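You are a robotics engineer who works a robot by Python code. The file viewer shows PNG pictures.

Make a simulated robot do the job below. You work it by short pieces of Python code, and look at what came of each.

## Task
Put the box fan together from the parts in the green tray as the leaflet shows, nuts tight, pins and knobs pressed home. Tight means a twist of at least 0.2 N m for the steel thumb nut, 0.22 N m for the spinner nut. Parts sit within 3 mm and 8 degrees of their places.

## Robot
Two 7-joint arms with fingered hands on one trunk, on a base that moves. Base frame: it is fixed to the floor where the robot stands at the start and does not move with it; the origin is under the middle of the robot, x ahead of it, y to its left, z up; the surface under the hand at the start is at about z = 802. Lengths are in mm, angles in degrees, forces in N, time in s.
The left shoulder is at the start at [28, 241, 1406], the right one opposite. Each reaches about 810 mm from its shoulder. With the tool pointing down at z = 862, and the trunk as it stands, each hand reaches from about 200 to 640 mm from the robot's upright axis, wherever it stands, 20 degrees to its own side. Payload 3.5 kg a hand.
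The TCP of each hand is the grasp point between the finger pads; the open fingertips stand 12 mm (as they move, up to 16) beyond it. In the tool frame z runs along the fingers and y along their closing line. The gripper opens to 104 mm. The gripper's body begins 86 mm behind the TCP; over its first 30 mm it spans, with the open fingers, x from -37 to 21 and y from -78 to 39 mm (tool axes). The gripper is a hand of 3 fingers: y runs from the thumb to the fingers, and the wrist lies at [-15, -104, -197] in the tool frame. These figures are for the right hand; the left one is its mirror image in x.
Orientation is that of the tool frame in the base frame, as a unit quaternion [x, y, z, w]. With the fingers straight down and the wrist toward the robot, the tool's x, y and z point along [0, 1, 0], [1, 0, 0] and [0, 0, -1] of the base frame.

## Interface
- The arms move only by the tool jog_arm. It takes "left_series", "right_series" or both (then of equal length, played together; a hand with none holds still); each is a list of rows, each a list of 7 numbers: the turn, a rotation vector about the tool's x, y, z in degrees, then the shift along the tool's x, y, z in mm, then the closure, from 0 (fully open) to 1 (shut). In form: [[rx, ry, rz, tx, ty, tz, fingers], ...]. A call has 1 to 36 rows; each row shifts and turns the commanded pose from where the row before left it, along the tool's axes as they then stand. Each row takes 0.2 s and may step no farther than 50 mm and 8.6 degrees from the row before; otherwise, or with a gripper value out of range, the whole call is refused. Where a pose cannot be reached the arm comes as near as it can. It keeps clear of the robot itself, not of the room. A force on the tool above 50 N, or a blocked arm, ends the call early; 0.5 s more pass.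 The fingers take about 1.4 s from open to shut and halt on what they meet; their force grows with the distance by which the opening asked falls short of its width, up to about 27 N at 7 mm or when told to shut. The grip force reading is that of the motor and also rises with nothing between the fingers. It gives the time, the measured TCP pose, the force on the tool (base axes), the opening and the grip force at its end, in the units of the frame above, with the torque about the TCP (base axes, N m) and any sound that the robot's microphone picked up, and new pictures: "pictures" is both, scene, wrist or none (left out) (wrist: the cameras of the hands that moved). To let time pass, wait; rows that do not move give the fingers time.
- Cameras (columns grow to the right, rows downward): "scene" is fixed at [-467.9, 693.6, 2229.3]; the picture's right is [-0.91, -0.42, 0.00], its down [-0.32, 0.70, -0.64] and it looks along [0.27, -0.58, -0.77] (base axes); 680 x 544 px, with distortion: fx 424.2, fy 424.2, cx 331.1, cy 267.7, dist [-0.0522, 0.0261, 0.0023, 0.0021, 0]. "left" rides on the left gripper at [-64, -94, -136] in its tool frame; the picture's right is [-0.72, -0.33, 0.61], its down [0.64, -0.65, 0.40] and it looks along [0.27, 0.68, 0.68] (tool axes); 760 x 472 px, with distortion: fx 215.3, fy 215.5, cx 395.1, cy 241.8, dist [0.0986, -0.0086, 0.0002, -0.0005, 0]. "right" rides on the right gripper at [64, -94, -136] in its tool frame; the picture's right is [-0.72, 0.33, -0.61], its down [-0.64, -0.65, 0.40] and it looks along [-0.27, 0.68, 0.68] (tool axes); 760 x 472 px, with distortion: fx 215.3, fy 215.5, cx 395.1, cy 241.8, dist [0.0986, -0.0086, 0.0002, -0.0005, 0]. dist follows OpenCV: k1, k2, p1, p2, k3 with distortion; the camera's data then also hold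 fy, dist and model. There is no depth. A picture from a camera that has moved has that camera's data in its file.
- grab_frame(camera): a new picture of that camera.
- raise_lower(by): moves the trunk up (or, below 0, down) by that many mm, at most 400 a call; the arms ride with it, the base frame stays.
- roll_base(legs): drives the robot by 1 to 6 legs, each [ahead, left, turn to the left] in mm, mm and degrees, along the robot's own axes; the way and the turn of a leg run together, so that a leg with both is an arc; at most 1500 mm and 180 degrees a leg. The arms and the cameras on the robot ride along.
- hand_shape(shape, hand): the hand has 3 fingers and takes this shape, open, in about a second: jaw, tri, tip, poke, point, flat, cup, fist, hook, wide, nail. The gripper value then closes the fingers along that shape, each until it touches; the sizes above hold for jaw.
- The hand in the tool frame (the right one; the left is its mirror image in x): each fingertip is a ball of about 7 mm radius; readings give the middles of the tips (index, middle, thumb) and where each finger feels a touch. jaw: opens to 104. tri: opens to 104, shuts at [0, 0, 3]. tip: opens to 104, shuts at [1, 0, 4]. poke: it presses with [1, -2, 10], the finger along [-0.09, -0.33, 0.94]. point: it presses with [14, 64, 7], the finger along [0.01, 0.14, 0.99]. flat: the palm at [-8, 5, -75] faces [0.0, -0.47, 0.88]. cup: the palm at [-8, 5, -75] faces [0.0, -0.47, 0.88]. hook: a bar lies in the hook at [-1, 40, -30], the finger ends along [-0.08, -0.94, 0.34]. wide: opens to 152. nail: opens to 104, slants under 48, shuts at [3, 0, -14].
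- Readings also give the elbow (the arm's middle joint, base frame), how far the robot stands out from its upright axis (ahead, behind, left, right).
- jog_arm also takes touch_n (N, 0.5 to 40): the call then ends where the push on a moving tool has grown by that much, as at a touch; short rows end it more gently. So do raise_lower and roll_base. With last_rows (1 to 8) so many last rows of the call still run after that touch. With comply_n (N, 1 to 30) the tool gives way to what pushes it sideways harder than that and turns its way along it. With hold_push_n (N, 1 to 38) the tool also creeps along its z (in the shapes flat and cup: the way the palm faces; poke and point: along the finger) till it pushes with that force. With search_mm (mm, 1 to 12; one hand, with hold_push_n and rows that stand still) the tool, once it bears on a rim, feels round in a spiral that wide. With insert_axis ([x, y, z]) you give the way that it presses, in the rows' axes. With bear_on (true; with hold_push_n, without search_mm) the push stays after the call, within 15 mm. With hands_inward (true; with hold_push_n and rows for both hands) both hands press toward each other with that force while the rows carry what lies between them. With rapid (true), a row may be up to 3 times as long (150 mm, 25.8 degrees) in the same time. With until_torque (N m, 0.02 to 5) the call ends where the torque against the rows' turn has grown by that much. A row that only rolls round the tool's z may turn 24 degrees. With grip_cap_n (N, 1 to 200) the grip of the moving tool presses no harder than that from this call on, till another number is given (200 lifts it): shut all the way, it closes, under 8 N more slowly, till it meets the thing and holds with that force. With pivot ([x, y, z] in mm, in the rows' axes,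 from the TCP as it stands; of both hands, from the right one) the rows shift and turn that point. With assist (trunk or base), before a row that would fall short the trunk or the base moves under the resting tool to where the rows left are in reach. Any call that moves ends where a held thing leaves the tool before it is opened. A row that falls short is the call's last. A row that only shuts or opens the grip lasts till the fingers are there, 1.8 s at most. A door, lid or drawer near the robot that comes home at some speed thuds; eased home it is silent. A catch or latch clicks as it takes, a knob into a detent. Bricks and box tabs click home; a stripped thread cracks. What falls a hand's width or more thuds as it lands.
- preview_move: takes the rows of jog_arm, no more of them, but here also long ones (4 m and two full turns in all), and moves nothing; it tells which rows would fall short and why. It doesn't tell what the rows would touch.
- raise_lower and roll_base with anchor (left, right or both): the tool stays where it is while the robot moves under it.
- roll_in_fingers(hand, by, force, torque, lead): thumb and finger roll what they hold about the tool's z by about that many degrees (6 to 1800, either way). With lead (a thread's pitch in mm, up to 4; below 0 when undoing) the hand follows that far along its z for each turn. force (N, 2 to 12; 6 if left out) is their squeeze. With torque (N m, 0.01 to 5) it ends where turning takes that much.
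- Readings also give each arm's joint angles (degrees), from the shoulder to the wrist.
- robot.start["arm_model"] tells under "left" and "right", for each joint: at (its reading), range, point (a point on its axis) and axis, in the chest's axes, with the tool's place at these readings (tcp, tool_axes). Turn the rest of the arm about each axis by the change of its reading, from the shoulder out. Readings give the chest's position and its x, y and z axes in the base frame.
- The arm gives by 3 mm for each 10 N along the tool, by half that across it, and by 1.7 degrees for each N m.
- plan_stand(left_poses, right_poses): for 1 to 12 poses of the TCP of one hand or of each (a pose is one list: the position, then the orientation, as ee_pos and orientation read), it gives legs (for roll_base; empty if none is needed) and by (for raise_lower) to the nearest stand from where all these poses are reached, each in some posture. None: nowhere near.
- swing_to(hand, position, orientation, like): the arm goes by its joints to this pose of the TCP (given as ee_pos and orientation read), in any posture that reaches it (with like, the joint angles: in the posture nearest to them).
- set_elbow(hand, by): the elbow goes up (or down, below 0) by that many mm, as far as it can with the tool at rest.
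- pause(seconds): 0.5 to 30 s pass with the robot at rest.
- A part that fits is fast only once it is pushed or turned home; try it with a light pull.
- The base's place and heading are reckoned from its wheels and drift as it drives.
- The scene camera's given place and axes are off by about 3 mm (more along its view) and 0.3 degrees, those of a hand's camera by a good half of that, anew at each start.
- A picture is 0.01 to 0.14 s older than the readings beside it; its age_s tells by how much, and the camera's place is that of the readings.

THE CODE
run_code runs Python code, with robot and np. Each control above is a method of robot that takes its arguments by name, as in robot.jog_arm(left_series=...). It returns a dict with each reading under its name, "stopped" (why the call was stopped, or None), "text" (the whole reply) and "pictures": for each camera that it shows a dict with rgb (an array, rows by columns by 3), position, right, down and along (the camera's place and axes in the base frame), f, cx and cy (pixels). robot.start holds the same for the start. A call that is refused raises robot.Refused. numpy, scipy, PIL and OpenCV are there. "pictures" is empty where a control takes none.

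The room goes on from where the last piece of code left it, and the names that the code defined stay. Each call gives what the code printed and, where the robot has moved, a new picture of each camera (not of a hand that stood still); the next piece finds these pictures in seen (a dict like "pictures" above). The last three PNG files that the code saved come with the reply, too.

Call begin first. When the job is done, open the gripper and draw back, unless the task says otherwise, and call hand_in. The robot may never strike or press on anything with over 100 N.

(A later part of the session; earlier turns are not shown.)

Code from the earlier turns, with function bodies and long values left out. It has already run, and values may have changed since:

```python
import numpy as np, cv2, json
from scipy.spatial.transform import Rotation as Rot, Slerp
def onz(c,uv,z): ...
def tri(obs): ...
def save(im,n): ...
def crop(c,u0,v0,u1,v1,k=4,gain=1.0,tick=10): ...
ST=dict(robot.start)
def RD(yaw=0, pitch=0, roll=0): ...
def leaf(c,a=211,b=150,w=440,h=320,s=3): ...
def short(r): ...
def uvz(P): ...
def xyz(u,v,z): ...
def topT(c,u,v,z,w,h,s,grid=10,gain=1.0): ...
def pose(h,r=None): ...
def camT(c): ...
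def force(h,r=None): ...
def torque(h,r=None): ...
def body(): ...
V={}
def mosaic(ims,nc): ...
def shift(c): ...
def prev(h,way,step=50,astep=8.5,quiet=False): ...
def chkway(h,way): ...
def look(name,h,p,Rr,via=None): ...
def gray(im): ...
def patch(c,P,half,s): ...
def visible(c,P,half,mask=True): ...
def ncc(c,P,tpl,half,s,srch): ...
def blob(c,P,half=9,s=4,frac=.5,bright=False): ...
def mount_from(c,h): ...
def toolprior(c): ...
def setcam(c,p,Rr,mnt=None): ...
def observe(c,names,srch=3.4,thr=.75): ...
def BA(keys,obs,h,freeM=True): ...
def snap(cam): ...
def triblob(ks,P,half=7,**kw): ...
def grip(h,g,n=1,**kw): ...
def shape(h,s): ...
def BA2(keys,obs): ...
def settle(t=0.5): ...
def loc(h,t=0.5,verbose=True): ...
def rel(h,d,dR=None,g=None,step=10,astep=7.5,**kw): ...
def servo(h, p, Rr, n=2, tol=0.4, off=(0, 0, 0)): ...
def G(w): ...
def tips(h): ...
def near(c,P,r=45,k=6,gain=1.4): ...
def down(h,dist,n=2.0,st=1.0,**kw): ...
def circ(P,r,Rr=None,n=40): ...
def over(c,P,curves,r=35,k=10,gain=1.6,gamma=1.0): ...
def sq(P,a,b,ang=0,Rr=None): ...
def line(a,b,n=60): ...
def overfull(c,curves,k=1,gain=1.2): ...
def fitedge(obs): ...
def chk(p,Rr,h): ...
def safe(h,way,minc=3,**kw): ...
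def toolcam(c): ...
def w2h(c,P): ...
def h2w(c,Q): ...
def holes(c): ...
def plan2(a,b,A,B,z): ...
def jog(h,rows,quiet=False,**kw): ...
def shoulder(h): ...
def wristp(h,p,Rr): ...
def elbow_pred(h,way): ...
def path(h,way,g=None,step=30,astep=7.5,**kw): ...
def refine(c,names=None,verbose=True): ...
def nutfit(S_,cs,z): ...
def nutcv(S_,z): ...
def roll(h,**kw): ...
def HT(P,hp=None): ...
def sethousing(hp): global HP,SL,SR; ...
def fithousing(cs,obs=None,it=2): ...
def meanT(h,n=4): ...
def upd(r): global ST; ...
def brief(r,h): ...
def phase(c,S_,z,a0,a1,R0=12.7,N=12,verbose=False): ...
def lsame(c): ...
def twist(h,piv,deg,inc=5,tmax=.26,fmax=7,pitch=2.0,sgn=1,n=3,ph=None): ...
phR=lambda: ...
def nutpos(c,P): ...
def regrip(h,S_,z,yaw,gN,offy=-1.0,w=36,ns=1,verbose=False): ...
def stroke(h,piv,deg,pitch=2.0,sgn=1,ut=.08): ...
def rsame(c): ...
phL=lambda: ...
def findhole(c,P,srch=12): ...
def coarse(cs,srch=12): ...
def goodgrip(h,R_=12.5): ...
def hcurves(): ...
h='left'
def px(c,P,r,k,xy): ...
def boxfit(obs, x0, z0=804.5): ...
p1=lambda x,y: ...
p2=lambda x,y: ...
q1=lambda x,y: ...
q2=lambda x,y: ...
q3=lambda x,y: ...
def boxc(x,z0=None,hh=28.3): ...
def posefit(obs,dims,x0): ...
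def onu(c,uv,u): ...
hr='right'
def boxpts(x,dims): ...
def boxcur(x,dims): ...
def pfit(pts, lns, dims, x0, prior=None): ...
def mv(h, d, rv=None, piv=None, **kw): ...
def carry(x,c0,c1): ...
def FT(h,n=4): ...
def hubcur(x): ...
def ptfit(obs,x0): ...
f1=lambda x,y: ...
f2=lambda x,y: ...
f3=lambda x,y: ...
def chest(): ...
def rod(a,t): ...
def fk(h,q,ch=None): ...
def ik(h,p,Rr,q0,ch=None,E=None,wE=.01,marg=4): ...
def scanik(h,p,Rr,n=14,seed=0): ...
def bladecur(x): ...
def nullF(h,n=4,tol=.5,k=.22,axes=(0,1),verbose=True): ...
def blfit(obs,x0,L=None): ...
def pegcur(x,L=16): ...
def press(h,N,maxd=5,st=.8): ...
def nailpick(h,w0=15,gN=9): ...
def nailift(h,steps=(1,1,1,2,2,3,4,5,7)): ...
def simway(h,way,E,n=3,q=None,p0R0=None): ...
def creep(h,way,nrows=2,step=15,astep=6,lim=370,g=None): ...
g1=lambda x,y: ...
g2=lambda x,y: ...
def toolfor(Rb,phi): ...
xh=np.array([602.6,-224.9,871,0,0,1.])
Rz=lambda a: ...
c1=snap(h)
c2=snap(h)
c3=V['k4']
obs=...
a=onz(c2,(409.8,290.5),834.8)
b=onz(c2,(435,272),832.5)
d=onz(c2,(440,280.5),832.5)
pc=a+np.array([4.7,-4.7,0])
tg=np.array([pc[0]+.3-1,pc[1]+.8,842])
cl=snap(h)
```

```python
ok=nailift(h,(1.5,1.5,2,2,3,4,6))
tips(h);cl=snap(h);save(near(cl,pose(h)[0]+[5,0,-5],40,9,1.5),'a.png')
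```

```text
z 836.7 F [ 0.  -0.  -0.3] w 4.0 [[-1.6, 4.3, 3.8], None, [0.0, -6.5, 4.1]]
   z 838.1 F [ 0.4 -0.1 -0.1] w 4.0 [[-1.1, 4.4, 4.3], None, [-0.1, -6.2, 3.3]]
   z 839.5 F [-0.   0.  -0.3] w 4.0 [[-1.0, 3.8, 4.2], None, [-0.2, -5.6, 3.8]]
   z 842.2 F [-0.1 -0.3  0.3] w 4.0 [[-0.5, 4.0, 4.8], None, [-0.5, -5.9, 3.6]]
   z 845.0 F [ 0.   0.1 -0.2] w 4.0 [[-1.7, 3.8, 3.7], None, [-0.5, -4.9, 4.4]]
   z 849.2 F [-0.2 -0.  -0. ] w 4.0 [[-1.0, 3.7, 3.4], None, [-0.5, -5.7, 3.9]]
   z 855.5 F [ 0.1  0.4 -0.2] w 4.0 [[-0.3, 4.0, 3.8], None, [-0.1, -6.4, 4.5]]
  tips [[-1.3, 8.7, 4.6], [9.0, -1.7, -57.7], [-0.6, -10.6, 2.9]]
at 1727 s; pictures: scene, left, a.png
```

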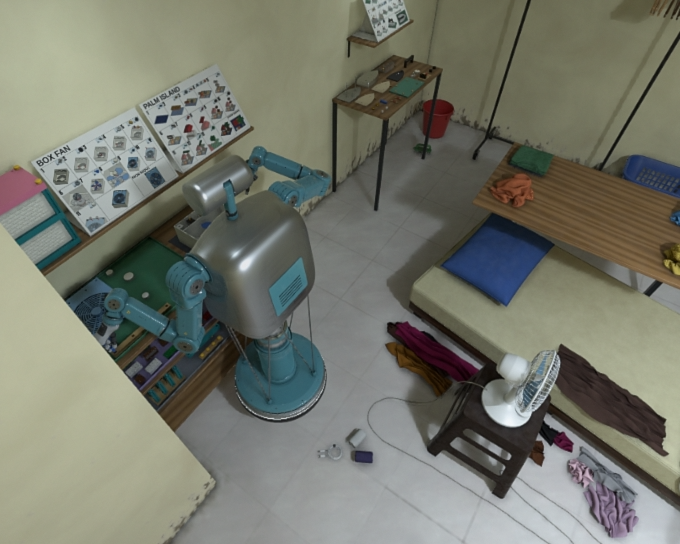

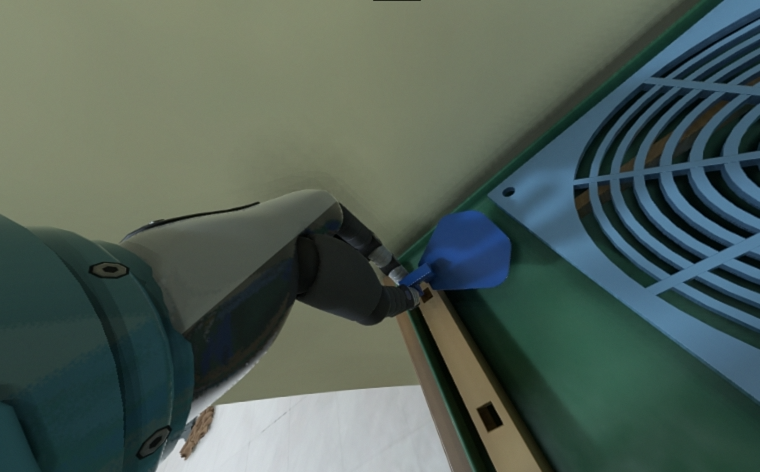

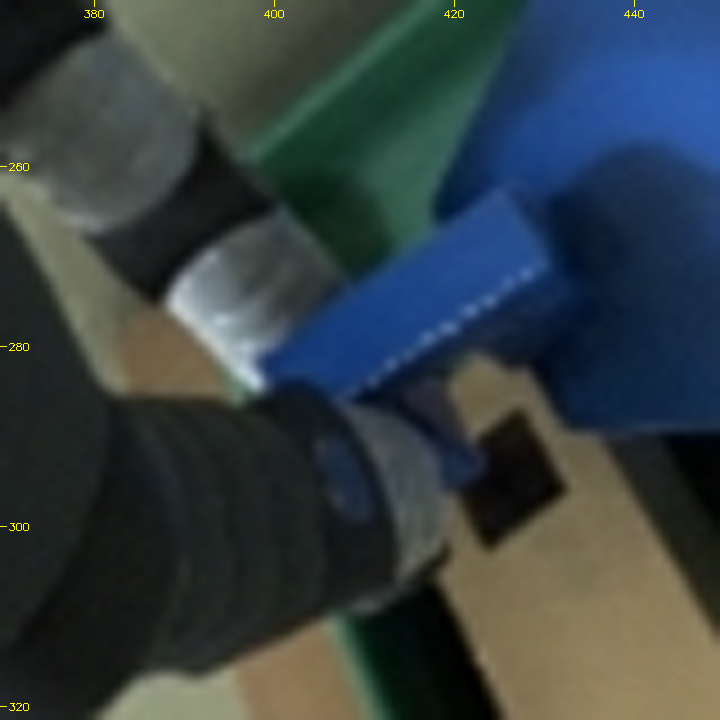

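```python
creep(h,[((545,400,862),RD(90)),((580,346,864),RD(45)),((615,310,868),RD(0))],4,15,6,375)
tips(h)
creep(h,[((630,150,890),RD(0))],3,15,6,375)
tips(h);brief(ST,h)
way=[((622,20,945),RD(-10)),((600,-120,950),RD(-50)),((585,-222,945),RD(-90)),((585,-222,905),RD(-90))]
print(chkway(h,way),prev(h,way))
```

```text
[548. 394. 862.] el [302. 231. 890.] [  12.    7.   19.  127.  -30. -113.   48.]
   [567. 366. 861.] el [285. 250. 892.] [   7.   11.   17.  132.  -16. -107.   39.]
   [584. 344. 865.] el [270. 268. 894.] [   5.   15.   17.  133.   -0. -100.   27.]
   [600. 323. 867.] el [266. 293. 902.] [  4.  20.  19. 131.  18. -94.  13.]
   [614. 310. 869.] el [275. 316. 913.] [  6.  25.  19. 127.  31. -91.   1.]
  tips [[-1.3, 8.7, 4.6], [9.0, -1.7, -57.7], [-0.6, -10.6, 2.9]]
   [619. 267. 875.] el [287. 301. 909.] [  8.  22.  11. 131.  25. -94.   7.]
   [624. 222. 879.] el [305. 283. 903.] [ 11.  19.   3. 133.  18. -98.  11.]
   [627. 178. 884.] el [322. 262. 900.] [  14.   16.   -6.  134.   10. -101.   15.]
   [630. 150. 889.] el [336. 246. 899.] [  17.   13.  -11.  133.    6. -103.   17.]
  tips [[-1.3, 8.7, 4.6], [9.0, -1.7, -57.7], [-0.6, -10.6, 2.9]]
t1737.0 left p [630.3 149.6 888.9] yaw 0.0 z [0.004, 0.002, -1.0] F [-0.1  0.2 -0.3] T [ 0.02 -0.03  0.02] w 4.1 gf 7.2 el [336. 246. 899.] touch [[-1.4, 4.3, 3.5], None, [-0.6, -5.1, 2.7]] 
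66.0 True
at 1737 s; pictures: scene, left
```

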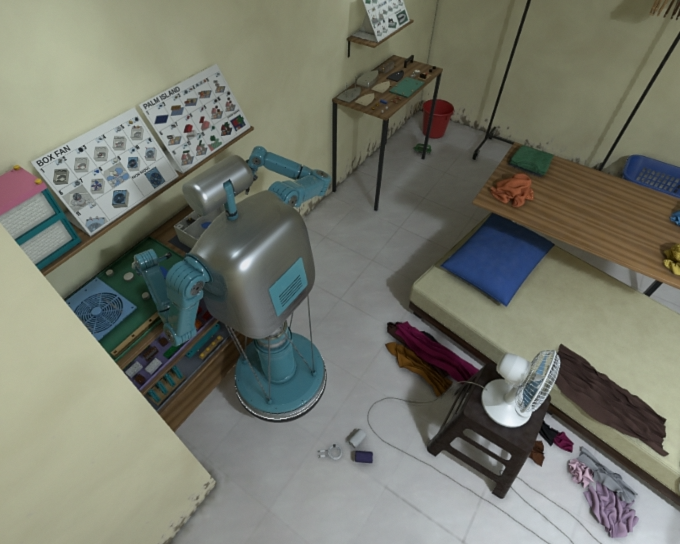

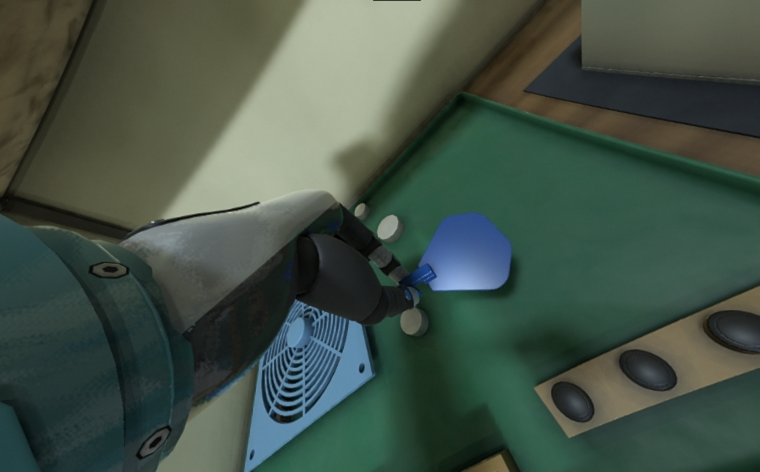

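```python
creep(h,way[:3],6,18,6,380)
tips(h)
path(h,[((583.6,-224,903),RD(-90))],step=10);tips(h)
settle(.5)
cl=refine(snap(h));cr=refine(snap(hr))
P=np.array([578,-224,890])
save(mosaic([over(cl,P,[],35,11,1.8),over(cr,P,[],35,11,1.8)],2),'a.png')
```

```text
[624.  52. 930.] el [408. 235. 925.] [  33.   13.  -32.  132.    8. -113.   32.]
   [610. -50. 948.] el [473. 226. 971.] [  50.   13.  -50.  125.   26. -105.   37.]
   [ 596. -151.  947.] el [ 514.  199. 1019.] [ 63.   8. -62. 110.  46. -85.  21.]
   [ 586. -221.  945.] el [ 532.  139. 1056.] [ 71.  -3. -67.  89.  66. -74.  -9.]
  tips [[-1.3, 8.7, 4.6], [9.0, -1.7, -57.7], [-0.6, -10.6, 2.9]]
t1744.8 left p [ 581.2 -225.4  902.9] yaw -89.8 z [-0.004, 0.002, -1.0] F [0.4 0.1 0.3] T [ 0.02 -0.03 -0.02] w 4.4 gf 8.1 el [ 532.  148. 1058.] touch [[-1.5, 5.1, 4.1], None, [0.1, -5.8, 3.4]] 
  tips [[-1.3, 8.7, 4.6], [9.0, -1.7, -57.7], [-0.6, -10.6, 2.9]]
  refine n=5 med 0.41 corr [ 0.66 -0.17 -0.44  0.07  0.   -0.12] tool [ 581.78 -225.26  902.63]
  refine n=4 med 0.23 corr [-0.03  0.21  0.43 -0.1   0.03 -0.01] tool [ 629.77 -419.18  950.76]
at 1745 s; pictures: scene, left, a.png
```

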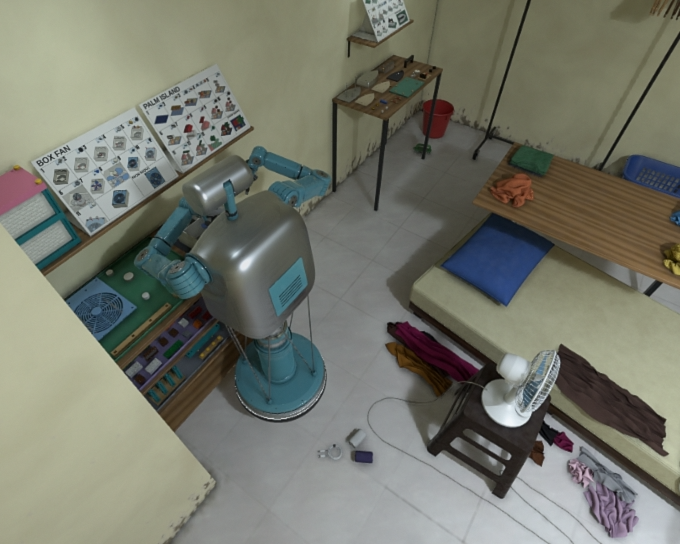

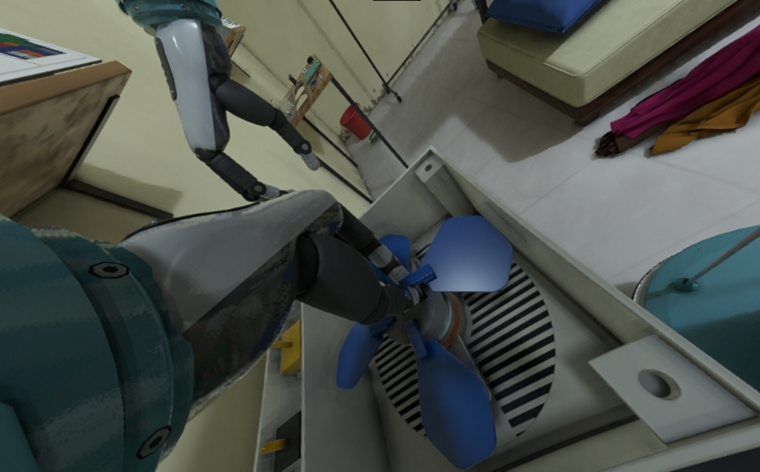

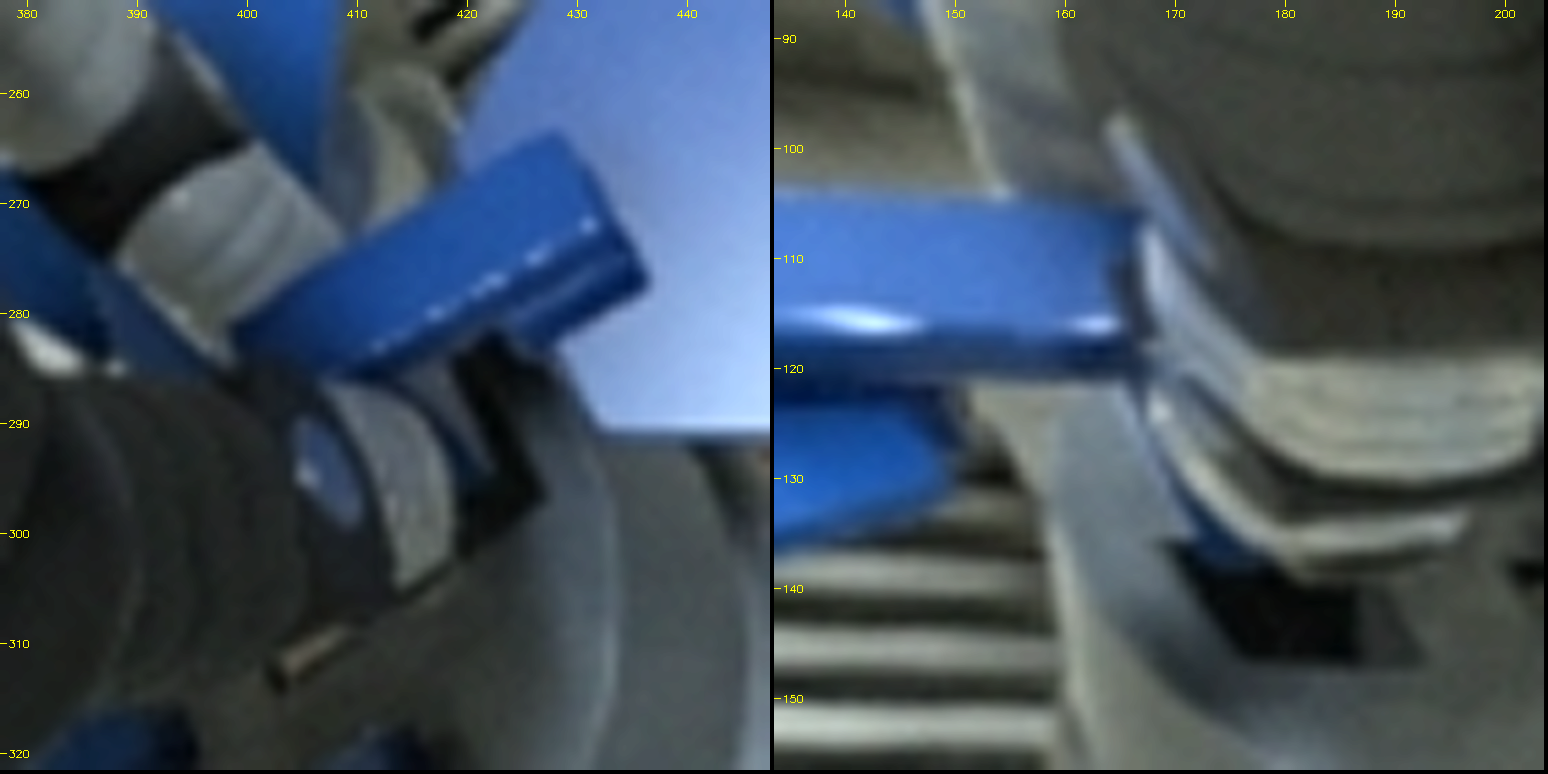

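```python
save(crop(cr,110,90,200,155,14,1.5,10),'a.png');save(crop(cl,392,255,442,305,18,2.0,5),'b.png')
```

```text
at 1745 s; pictures: a.png, b.png
```

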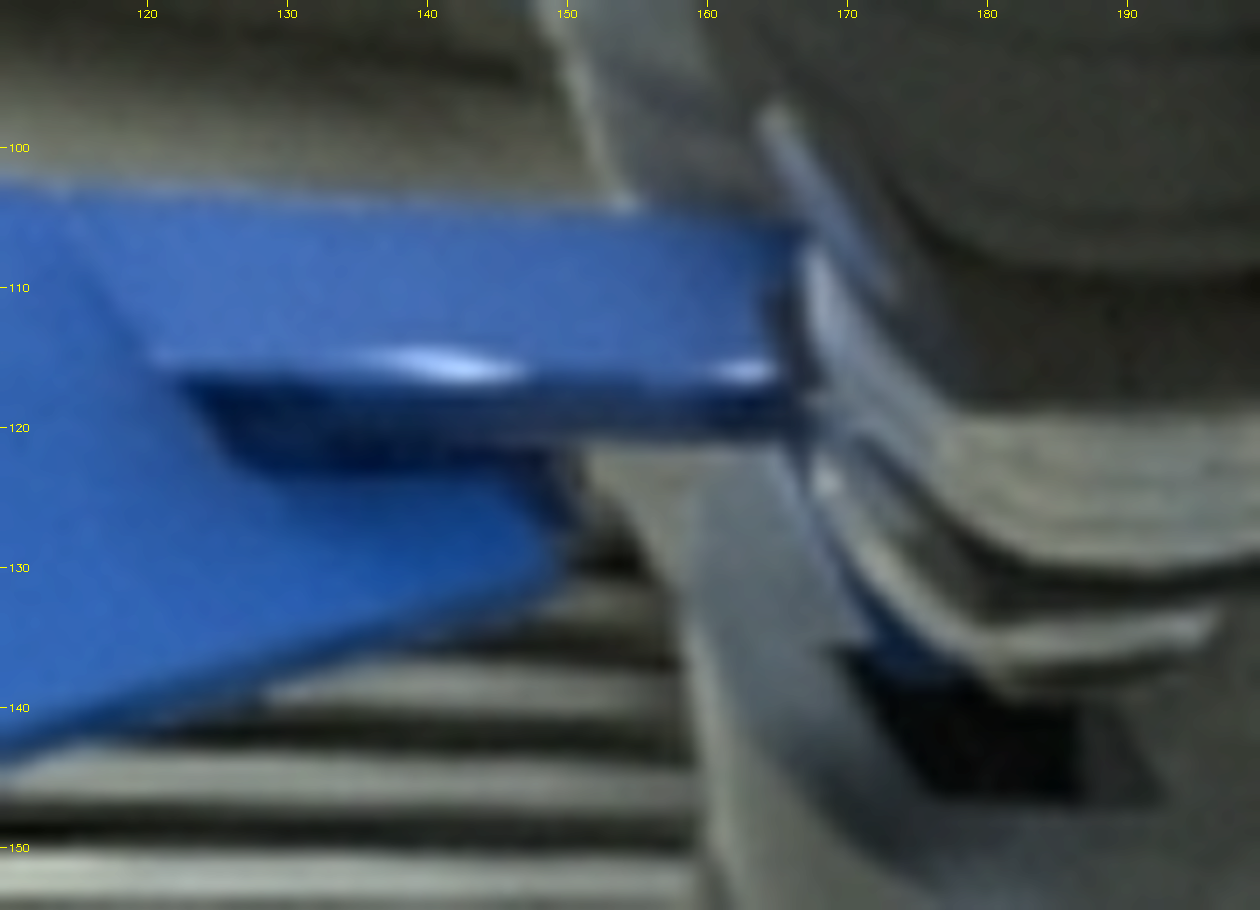

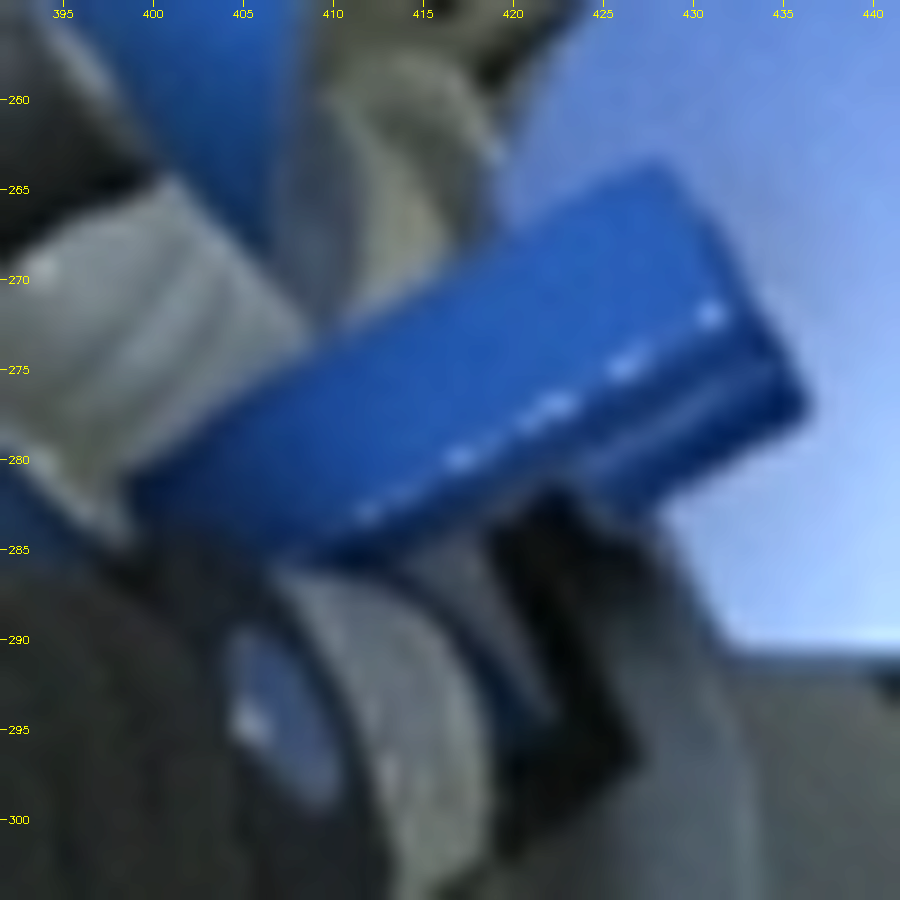

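```python
obs=[(cr,'tol',(121,116)),(cr,'tor',(114.5,103.5)),(cr,'pol',(173.5,138.3)),(cl,'tol',(428.5,263)),(cl,'tor',(432.3,272)),(cl,'til',(398,281.5)),(cl,'por',(422.5,295))]
bt,rr,xb=blfit(obs,[583,-225,898,0,0,180],L=16)
print(tri([(cr,(168.5,135.7)),(cl,(427,297))]))
for z in (871,872):print(onz(cr,(176,146.5),z),onz(cr,(193,147),z),onz(cr,(168.5,135.7),z),onz(cl,(427,297),z))
cv=bladecur(xb)+pegcur(xb)+hubcur(xh)[2:3]
save(mosaic([over(cl,xb[:3]+[-30,0,-5],cv,65,6,1.3),over(cr,xb[:3]+[-25,0,-5],cv,65,6,1.3)],2),'a.png')
```

```text
peg top [ 579.87 -225.03  896.81] bottom [ 582.46 -224.55  881.03] rot rel [ 1.98 -9.26 -2.87] L 16.0 rms 0.36
(array([ 578.29, -219.75,  871.38]), [0.3, 0.2])
[ 578.42 -229.65  871.  ] [ 588.76 -229.69  871.  ] [ 578.22 -219.49  871.  ] [ 578.61 -219.97  871.  ]
[ 578.15 -230.45  872.  ] [ 588.43 -230.49  872.  ] [ 577.94 -220.33  872.  ] [ 578.24 -219.44  872.  ]
at 1745 s; pictures: a.png
```

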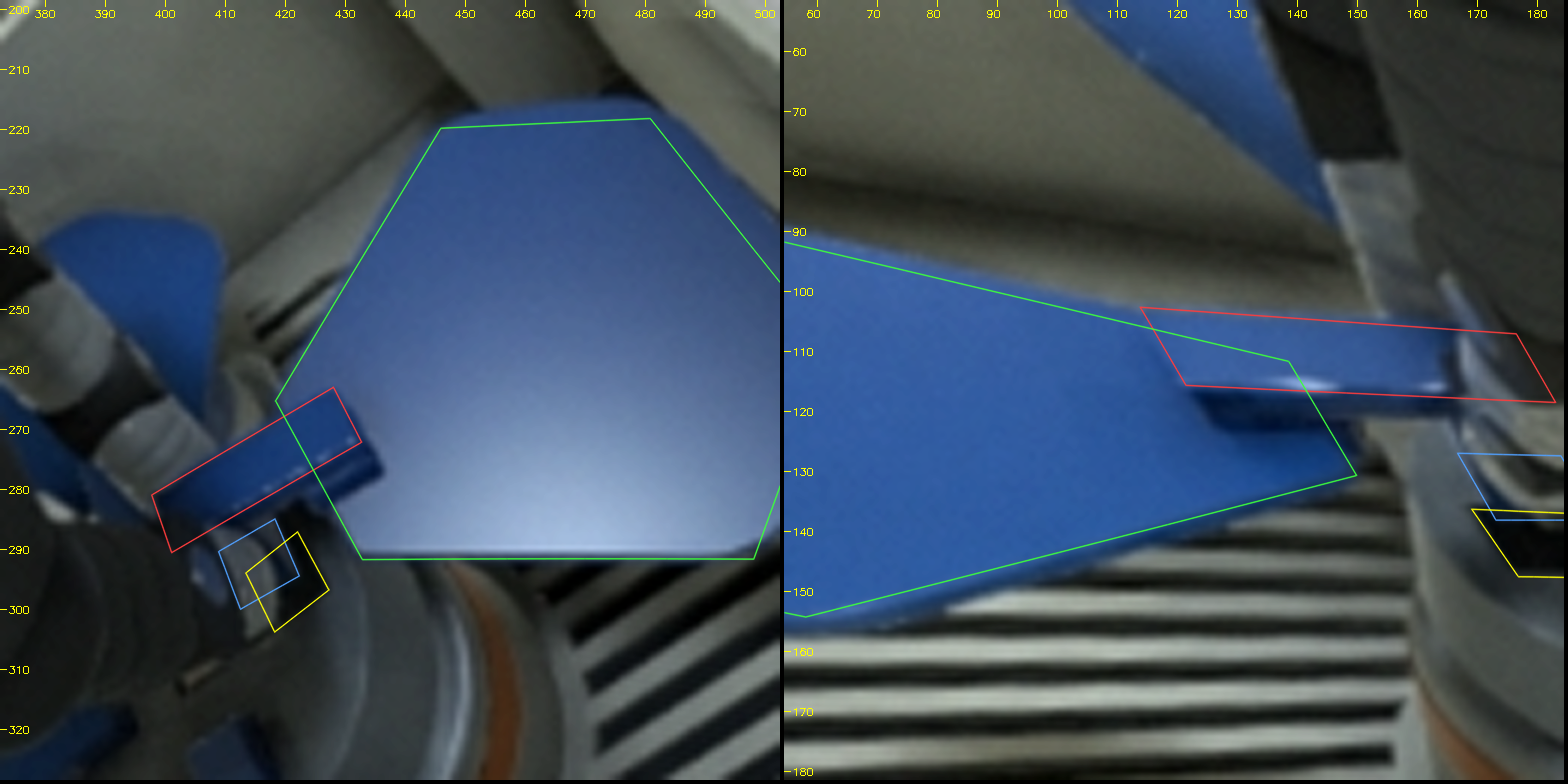

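```python
tg=np.array([583.45,-224.85,875.])
mv(h,tg-bt,-rr,bt,step=3,astep=2);tips(h)
settle(.5)
cl0,cr0,xb0=cl,cr,xb
cl=refine(snap(h));cr=refine(snap(hr))
xb=carry(xb0,cl0,cl);bt=xb[:3]+Rot.from_rotvec(np.radians(xb[3:])).apply([0,0,-16]);print(xb,bt)
cv=bladecur(xb)+pegcur(xb)+hubcur(xh)[2:3]
save(mosaic([over(cl,xb[:3]+[-8,0,-5],cv,35,11),over(cr,xb[:3]+[-8,0,-5],cv,35,11,2.0)],2),'a.png')
```

```text
t1746.7 left p [ 587.3 -224.1  894.5] yaw -87.0 z [-0.161, -0.033, -0.986] F [-0.9  0.2 -0.7] T [-0.02 -0.02  0.  ] w 4.5 gf 7.3 el [ 529.  143. 1051.] touch [[-0.9, 5.2, 4.6], None, [0.1, -5.0, 3.1]] 
  tips [[-1.3, 8.7, 4.6], [9.0, -1.7, -57.7], [-0.6, -10.6, 2.9]]
  refine n=5 med 0.16 corr [-0.03  0.17  0.15 -0.02  0.05 -0.03] tool [ 587.04 -224.23  896.  ]
  refine n=4 med 0.21 corr [-0.05  0.16  0.44 -0.09  0.03 -0.01] tool [ 629.73 -419.14  950.71]
[ 584.25 -224.29  890.54   -0.6    -0.2   179.8 ] [ 584.36 -224.26  874.54]
at 1747 s; pictures: scene, left, a.png
```

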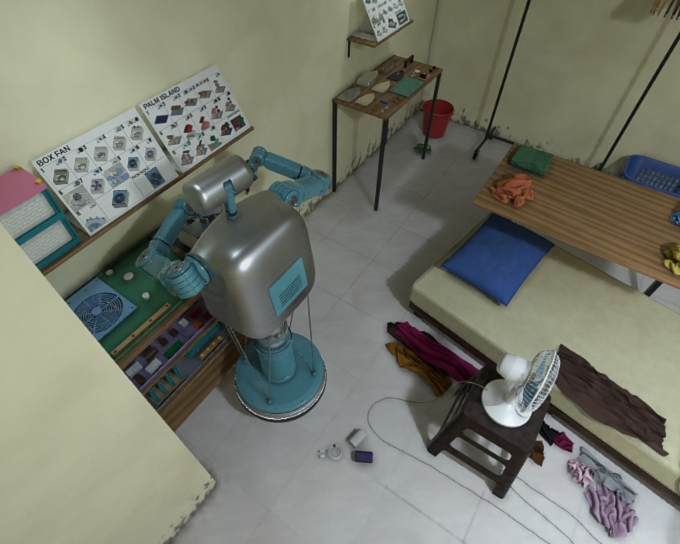

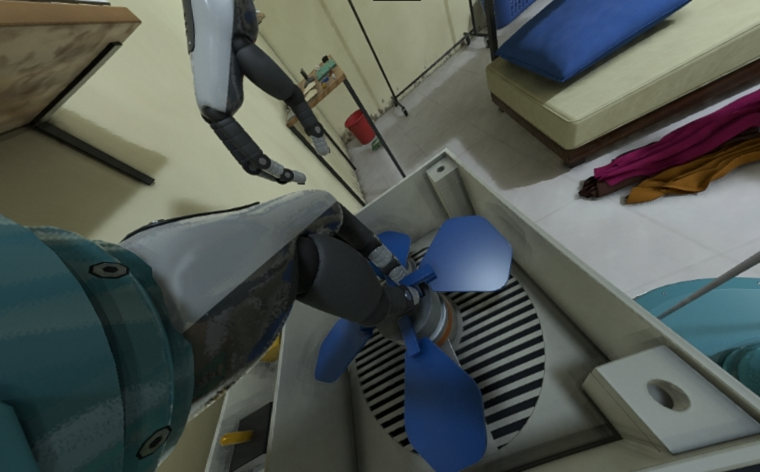

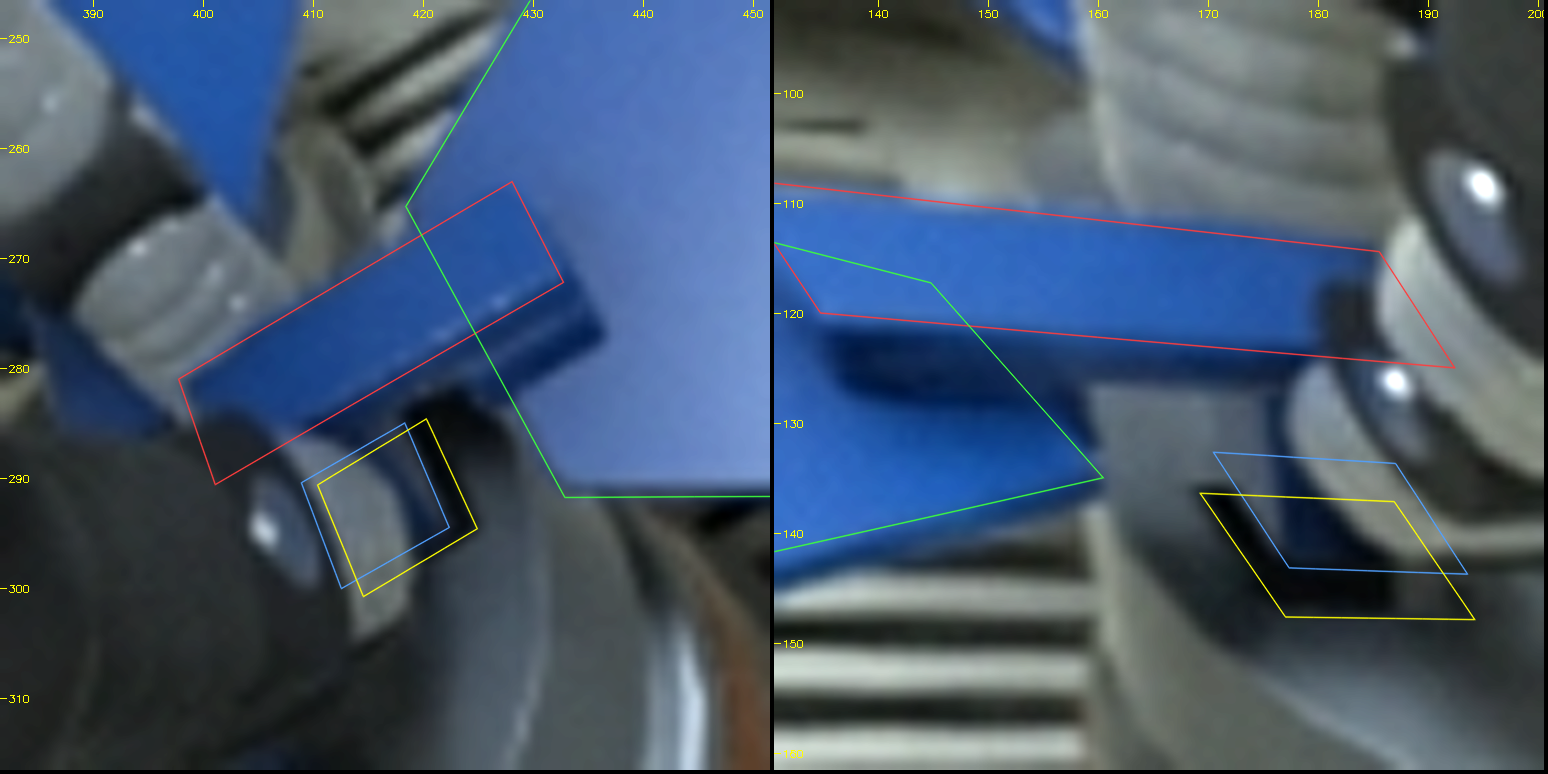

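```python
rel(h,[-.8,-.5,0],quiet=True)
r=down(h,13,2.0,.8);tips(h)
F,T=FT(h,2)
cl=refine(snap(h));cr=refine(snap(hr))
xb2=carry(xb0,cl0,cl);print(xb2)
cv=bladecur(xb2)+pegcur(xb2)+hubcur(xh)[2:3]
save(mosaic([over(cl,xb2[:3]+[-8,0,-5],cv,35,11),over(cr,xb2[:3]+[-8,0,-5],cv,35,11,2.0)],2),'a.png')
```

```text
t1752.0 left p [ 586.6 -226.7  884.4] yaw -87.0 z [-0.159, -0.033, -0.987] F [0.1 0.4 0.9] T [ 0.01 -0.02 -0.03] w 5.2 gf 7.5 el [ 531.  148. 1048.] touch [[-0.3, 6.1, 3.8], None, [0.0, -6.1, 3.9]] STOP:stopped in row 17 (left hand): the force on the tool changed by as much as was asked; the commanded pose now l
  tips [[-1.3, 8.7, 4.6], [9.0, -1.7, -57.7], [-0.6, -10.6, 2.9]]
F [0.05 0.14 0.63] T [ 0.03  0.01 -0.01] p [ 586.6 -226.7  884.4] [[-1.4, 4.6, 3.9], None, [0.0, -5.8, 4.3]]
  refine n=5 med 0.18 corr [-0.36  0.77 -0.3  -0.05  0.01 -0.03] tool [ 585.45 -225.4   884.13]
  refine n=4 med 0.20 corr [ 0.03  0.26  0.27 -0.05  0.04 -0.05] tool [ 629.81 -419.04  950.6 ]
[ 582.67 -225.47  878.67   -0.6    -0.21  179.8 ]
at 1753 s; pictures: scene, left, a.png
```

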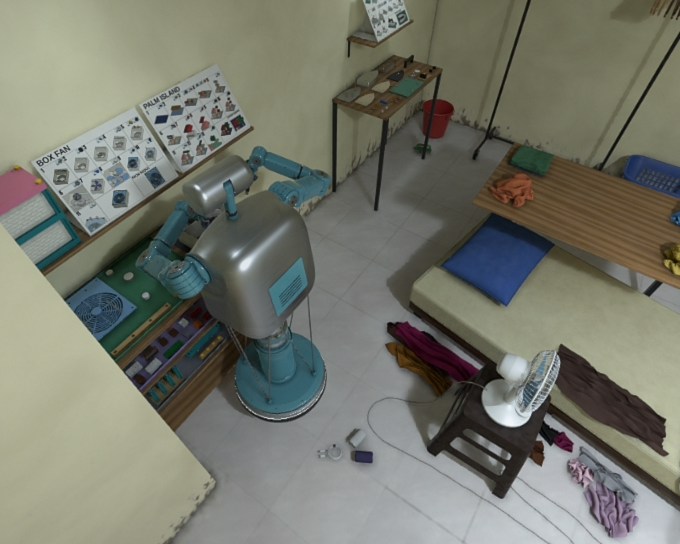

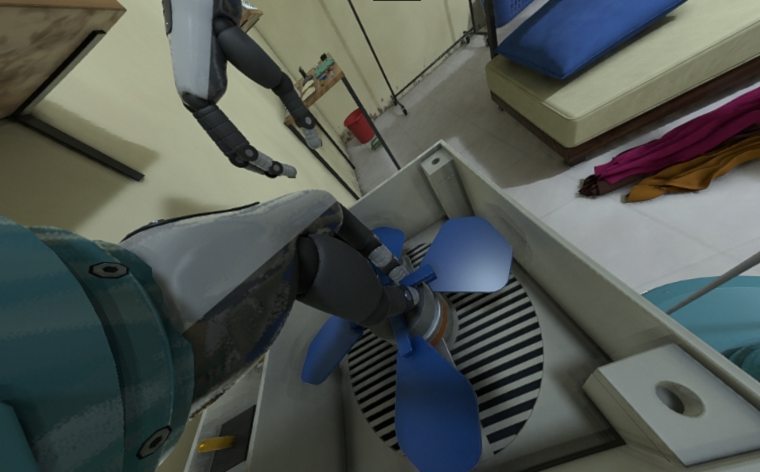

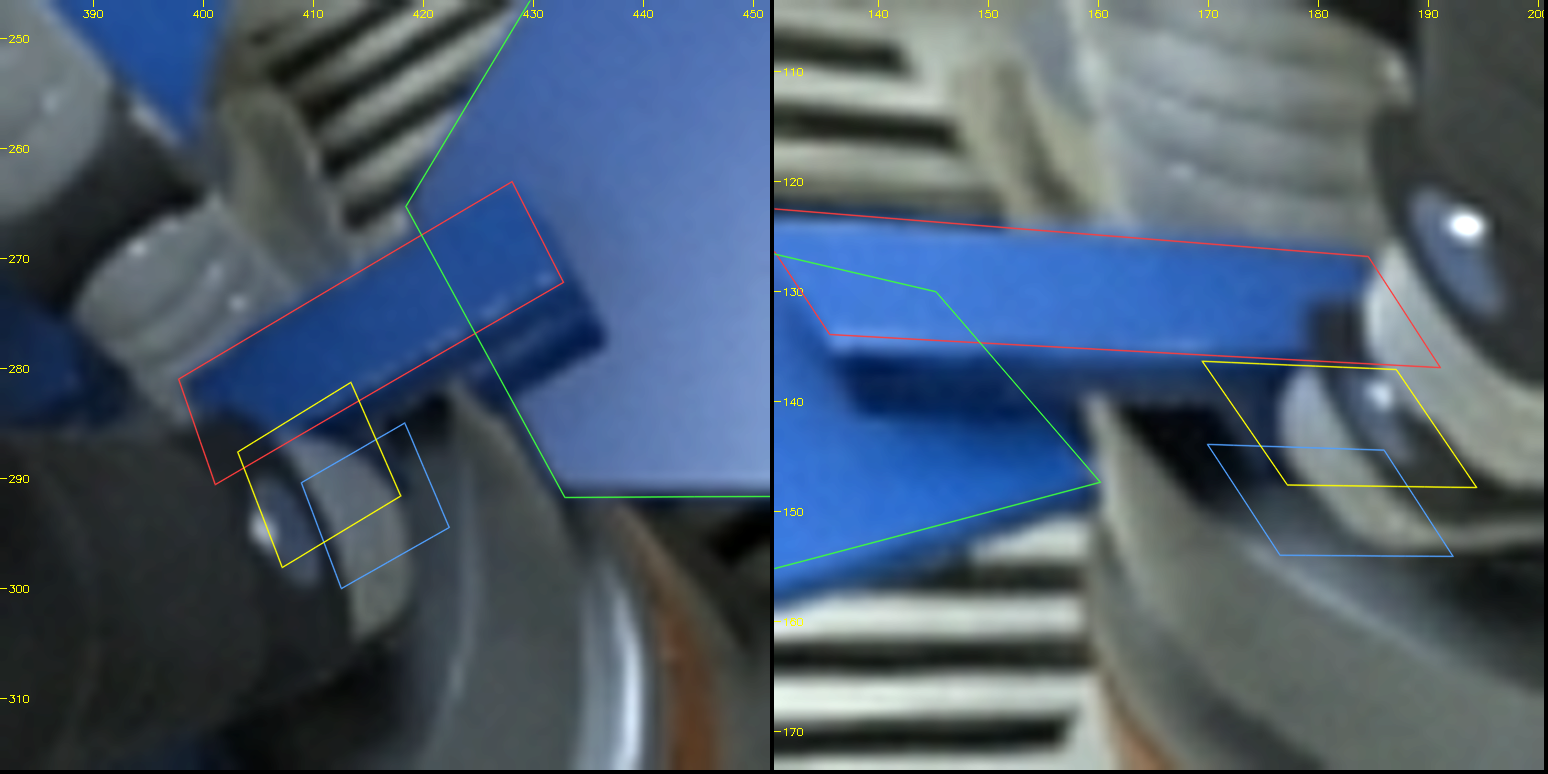

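```python
rel(h,[0,0,.5],quiet=True)
grip(h,G(28),1);settle(.5)
rel(h,[0,0,20],step=5,quiet=True)
settle(.5);tips(h)
Rq=RD(-90)
off=np.array(ST['left_fingertips'][0]);off=np.array([-.2,21.5,5.])
path(h,[(np.array([583.8,-224.6,899])-Rq.apply(off),Rq)],step=8);tips(h)
settle(.5)
cl=refine(snap(h));cr=refine(snap(hr))
pt,Rt=cl['tool'];Pi=pt+Rt.apply(ST['left_fingertips'][0]);print(Pi)
xs=np.array([583.5,-224.85,871.4,0,0,180.])
cv=[circ(Pi,7),np.array([Pi,Pi-[0,0,20]])]+bladecur(xs)
save(mosaic([over(cl,xs[:3]+[-8,0,8],cv,35,11),over(cr,xs[:3]+[-8,0,8],cv,35,11,2.0)],2),'a.png')
```

```text
t1755.0 left p [ 586.5 -226.3  884.2] yaw -87.0 z [-0.161, -0.033, -0.986] F [0.1 0.1 0.4] T [ 0.03 -0.01 -0.04] w 28.4 gf 0.0 el [ 531.  148. 1048.] touch [None, None, [6.5, -25.6, 11.4]] 
  tips [[-0.1, 21.0, 5.0], [9.1, -4.8, -47.6], [0.1, -21.5, 3.4]]
t1758.2 left p [ 582.3 -205.5  903.5] yaw -89.7 z [-0.005, -0.009, -1.0] F [-0.5  0.5  0.2] T [0.   0.03 0.  ] w 26.7 gf 0.1 el [ 535.  172. 1059.]  
  tips [[-0.1, 21.0, 5.0], [9.1, -4.8, -47.6], [0.1, -21.5, 3.4]]
  refine n=4 med 0.27 corr [ 0.35  2.35 -0.62 -0.08  0.06 -0.01] tool [ 582.85 -203.13  903.84]
  refine n=4 med 0.18 corr [ 0.02  0.31  0.3  -0.06  0.05 -0.05] tool [ 629.81 -419.03  950.57]
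[ 582.82 -224.17  899.03]
at 1759 s; pictures: scene, left, a.png
```

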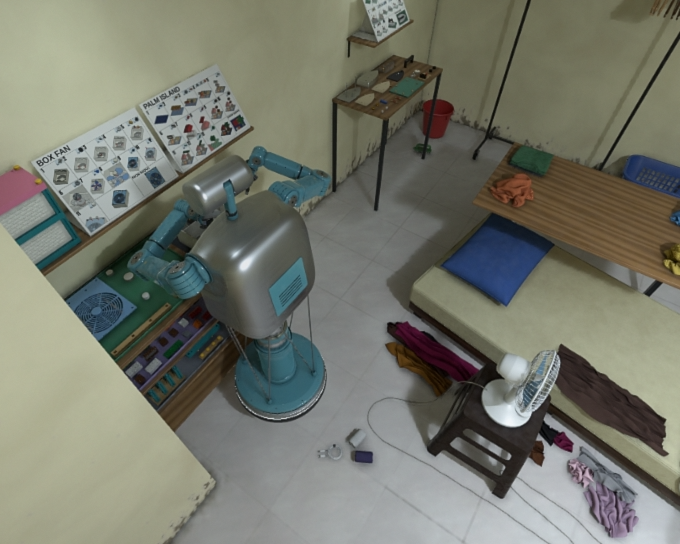

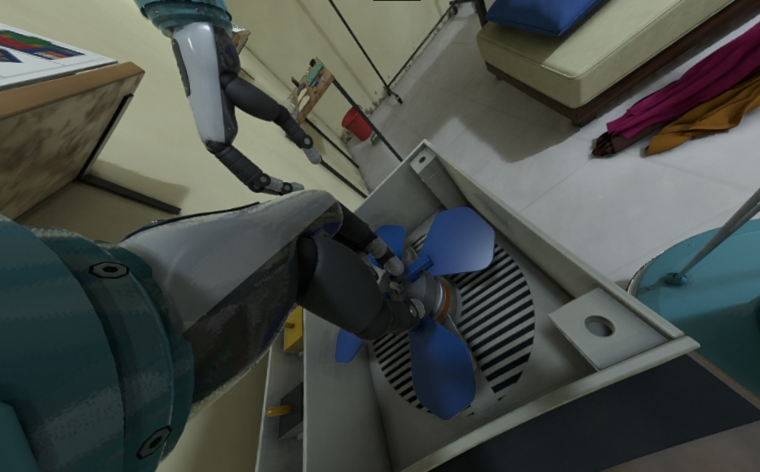

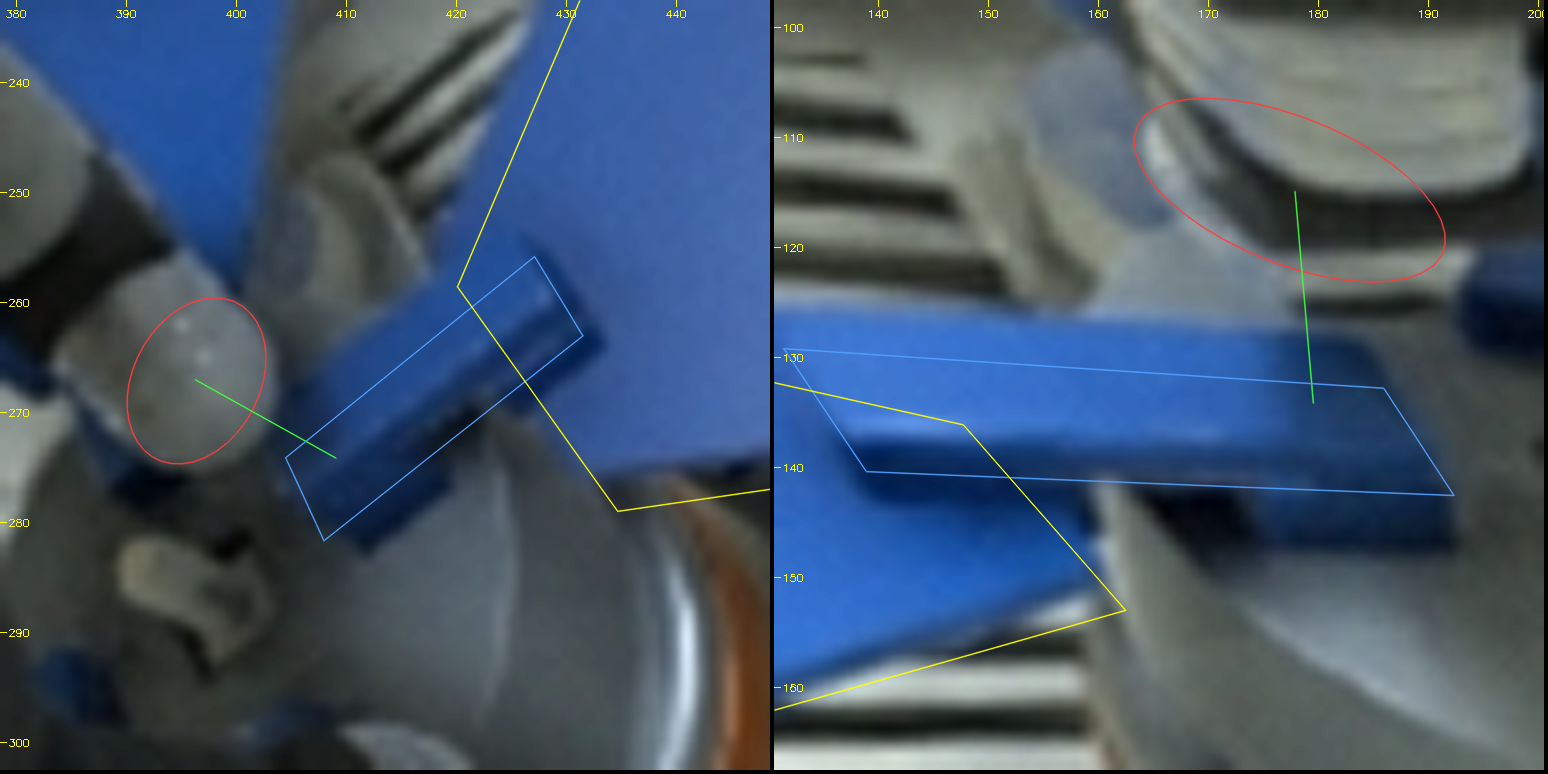

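```python
rel(h,[.6,-.3,0],quiet=True)
r=down(h,18,4,1.0);tips(h)
F,T=FT(h,1)
rel(h,[0,0,55],step=8,quiet=True)
safe(h,[((600,-150,950),RD(-50))])
settle(.5)
cl=refine(snap(h));cr=refine(snap(hr));V['r1']=cl;V['r2']=cr
cv=[]
for a in (0,90,180,270):
    cv.append(bladecur(np.r_[np.array([602.5,-224.9,871.3])+Rz(a).apply([19,0,0]),0,0,a])[0])
save(mosaic([over(cl,[602.5,-224.9,875],cv,60,6,1.5),over(cr,[602.5,-224.9,875],cv,80,5,1.5)],2),'a.png')
```

```text
t1763.6 left p [ 583. -204.  889.] yaw -89.8 z [-0.001, -0.01, -1.0] F [-0.6  0.5  1. ] T [-0.01  0.02  0.  ] w 28.8 gf 0.0 el [ 533.  173. 1053.] touch [[-3.3, 23.0, 11.6], None, None] STOP:stopped in row 18 (left hand): the force on the tool changed by as much as was asked; the commanded pose now l
  tips [[-0.1, 21.0, 5.0], [9.1, -4.8, -47.6], [0.1, -21.5, 3.4]]
F [-0.02  0.7   2.02] T [-0.02  0.01 -0.01] p [ 583. -204.  889.] [[-3.1, 23.0, 11.8], None, None]
t1767.5 left p [ 601.1 -150.9  950.6] yaw -50.1 z [-0.002, -0.001, -1.0] F [ 0.5 -0.5  0.2] T [-0.02  0.02  0.02] w 29.1 gf 0.0 el [ 537.  207. 1070.]  
  refine n=8 med 0.26 corr [-0.88  1.16 -0.01 -0.03  0.13  0.02] tool [ 599.74 -148.93  950.73]
  refine n=5 med 0.30 corr [ 0.25  0.08  0.48  0.04  0.13 -0.12] tool [ 630.02 -419.21  950.75]
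at 1768 s; pictures: scene, left, a.png
```

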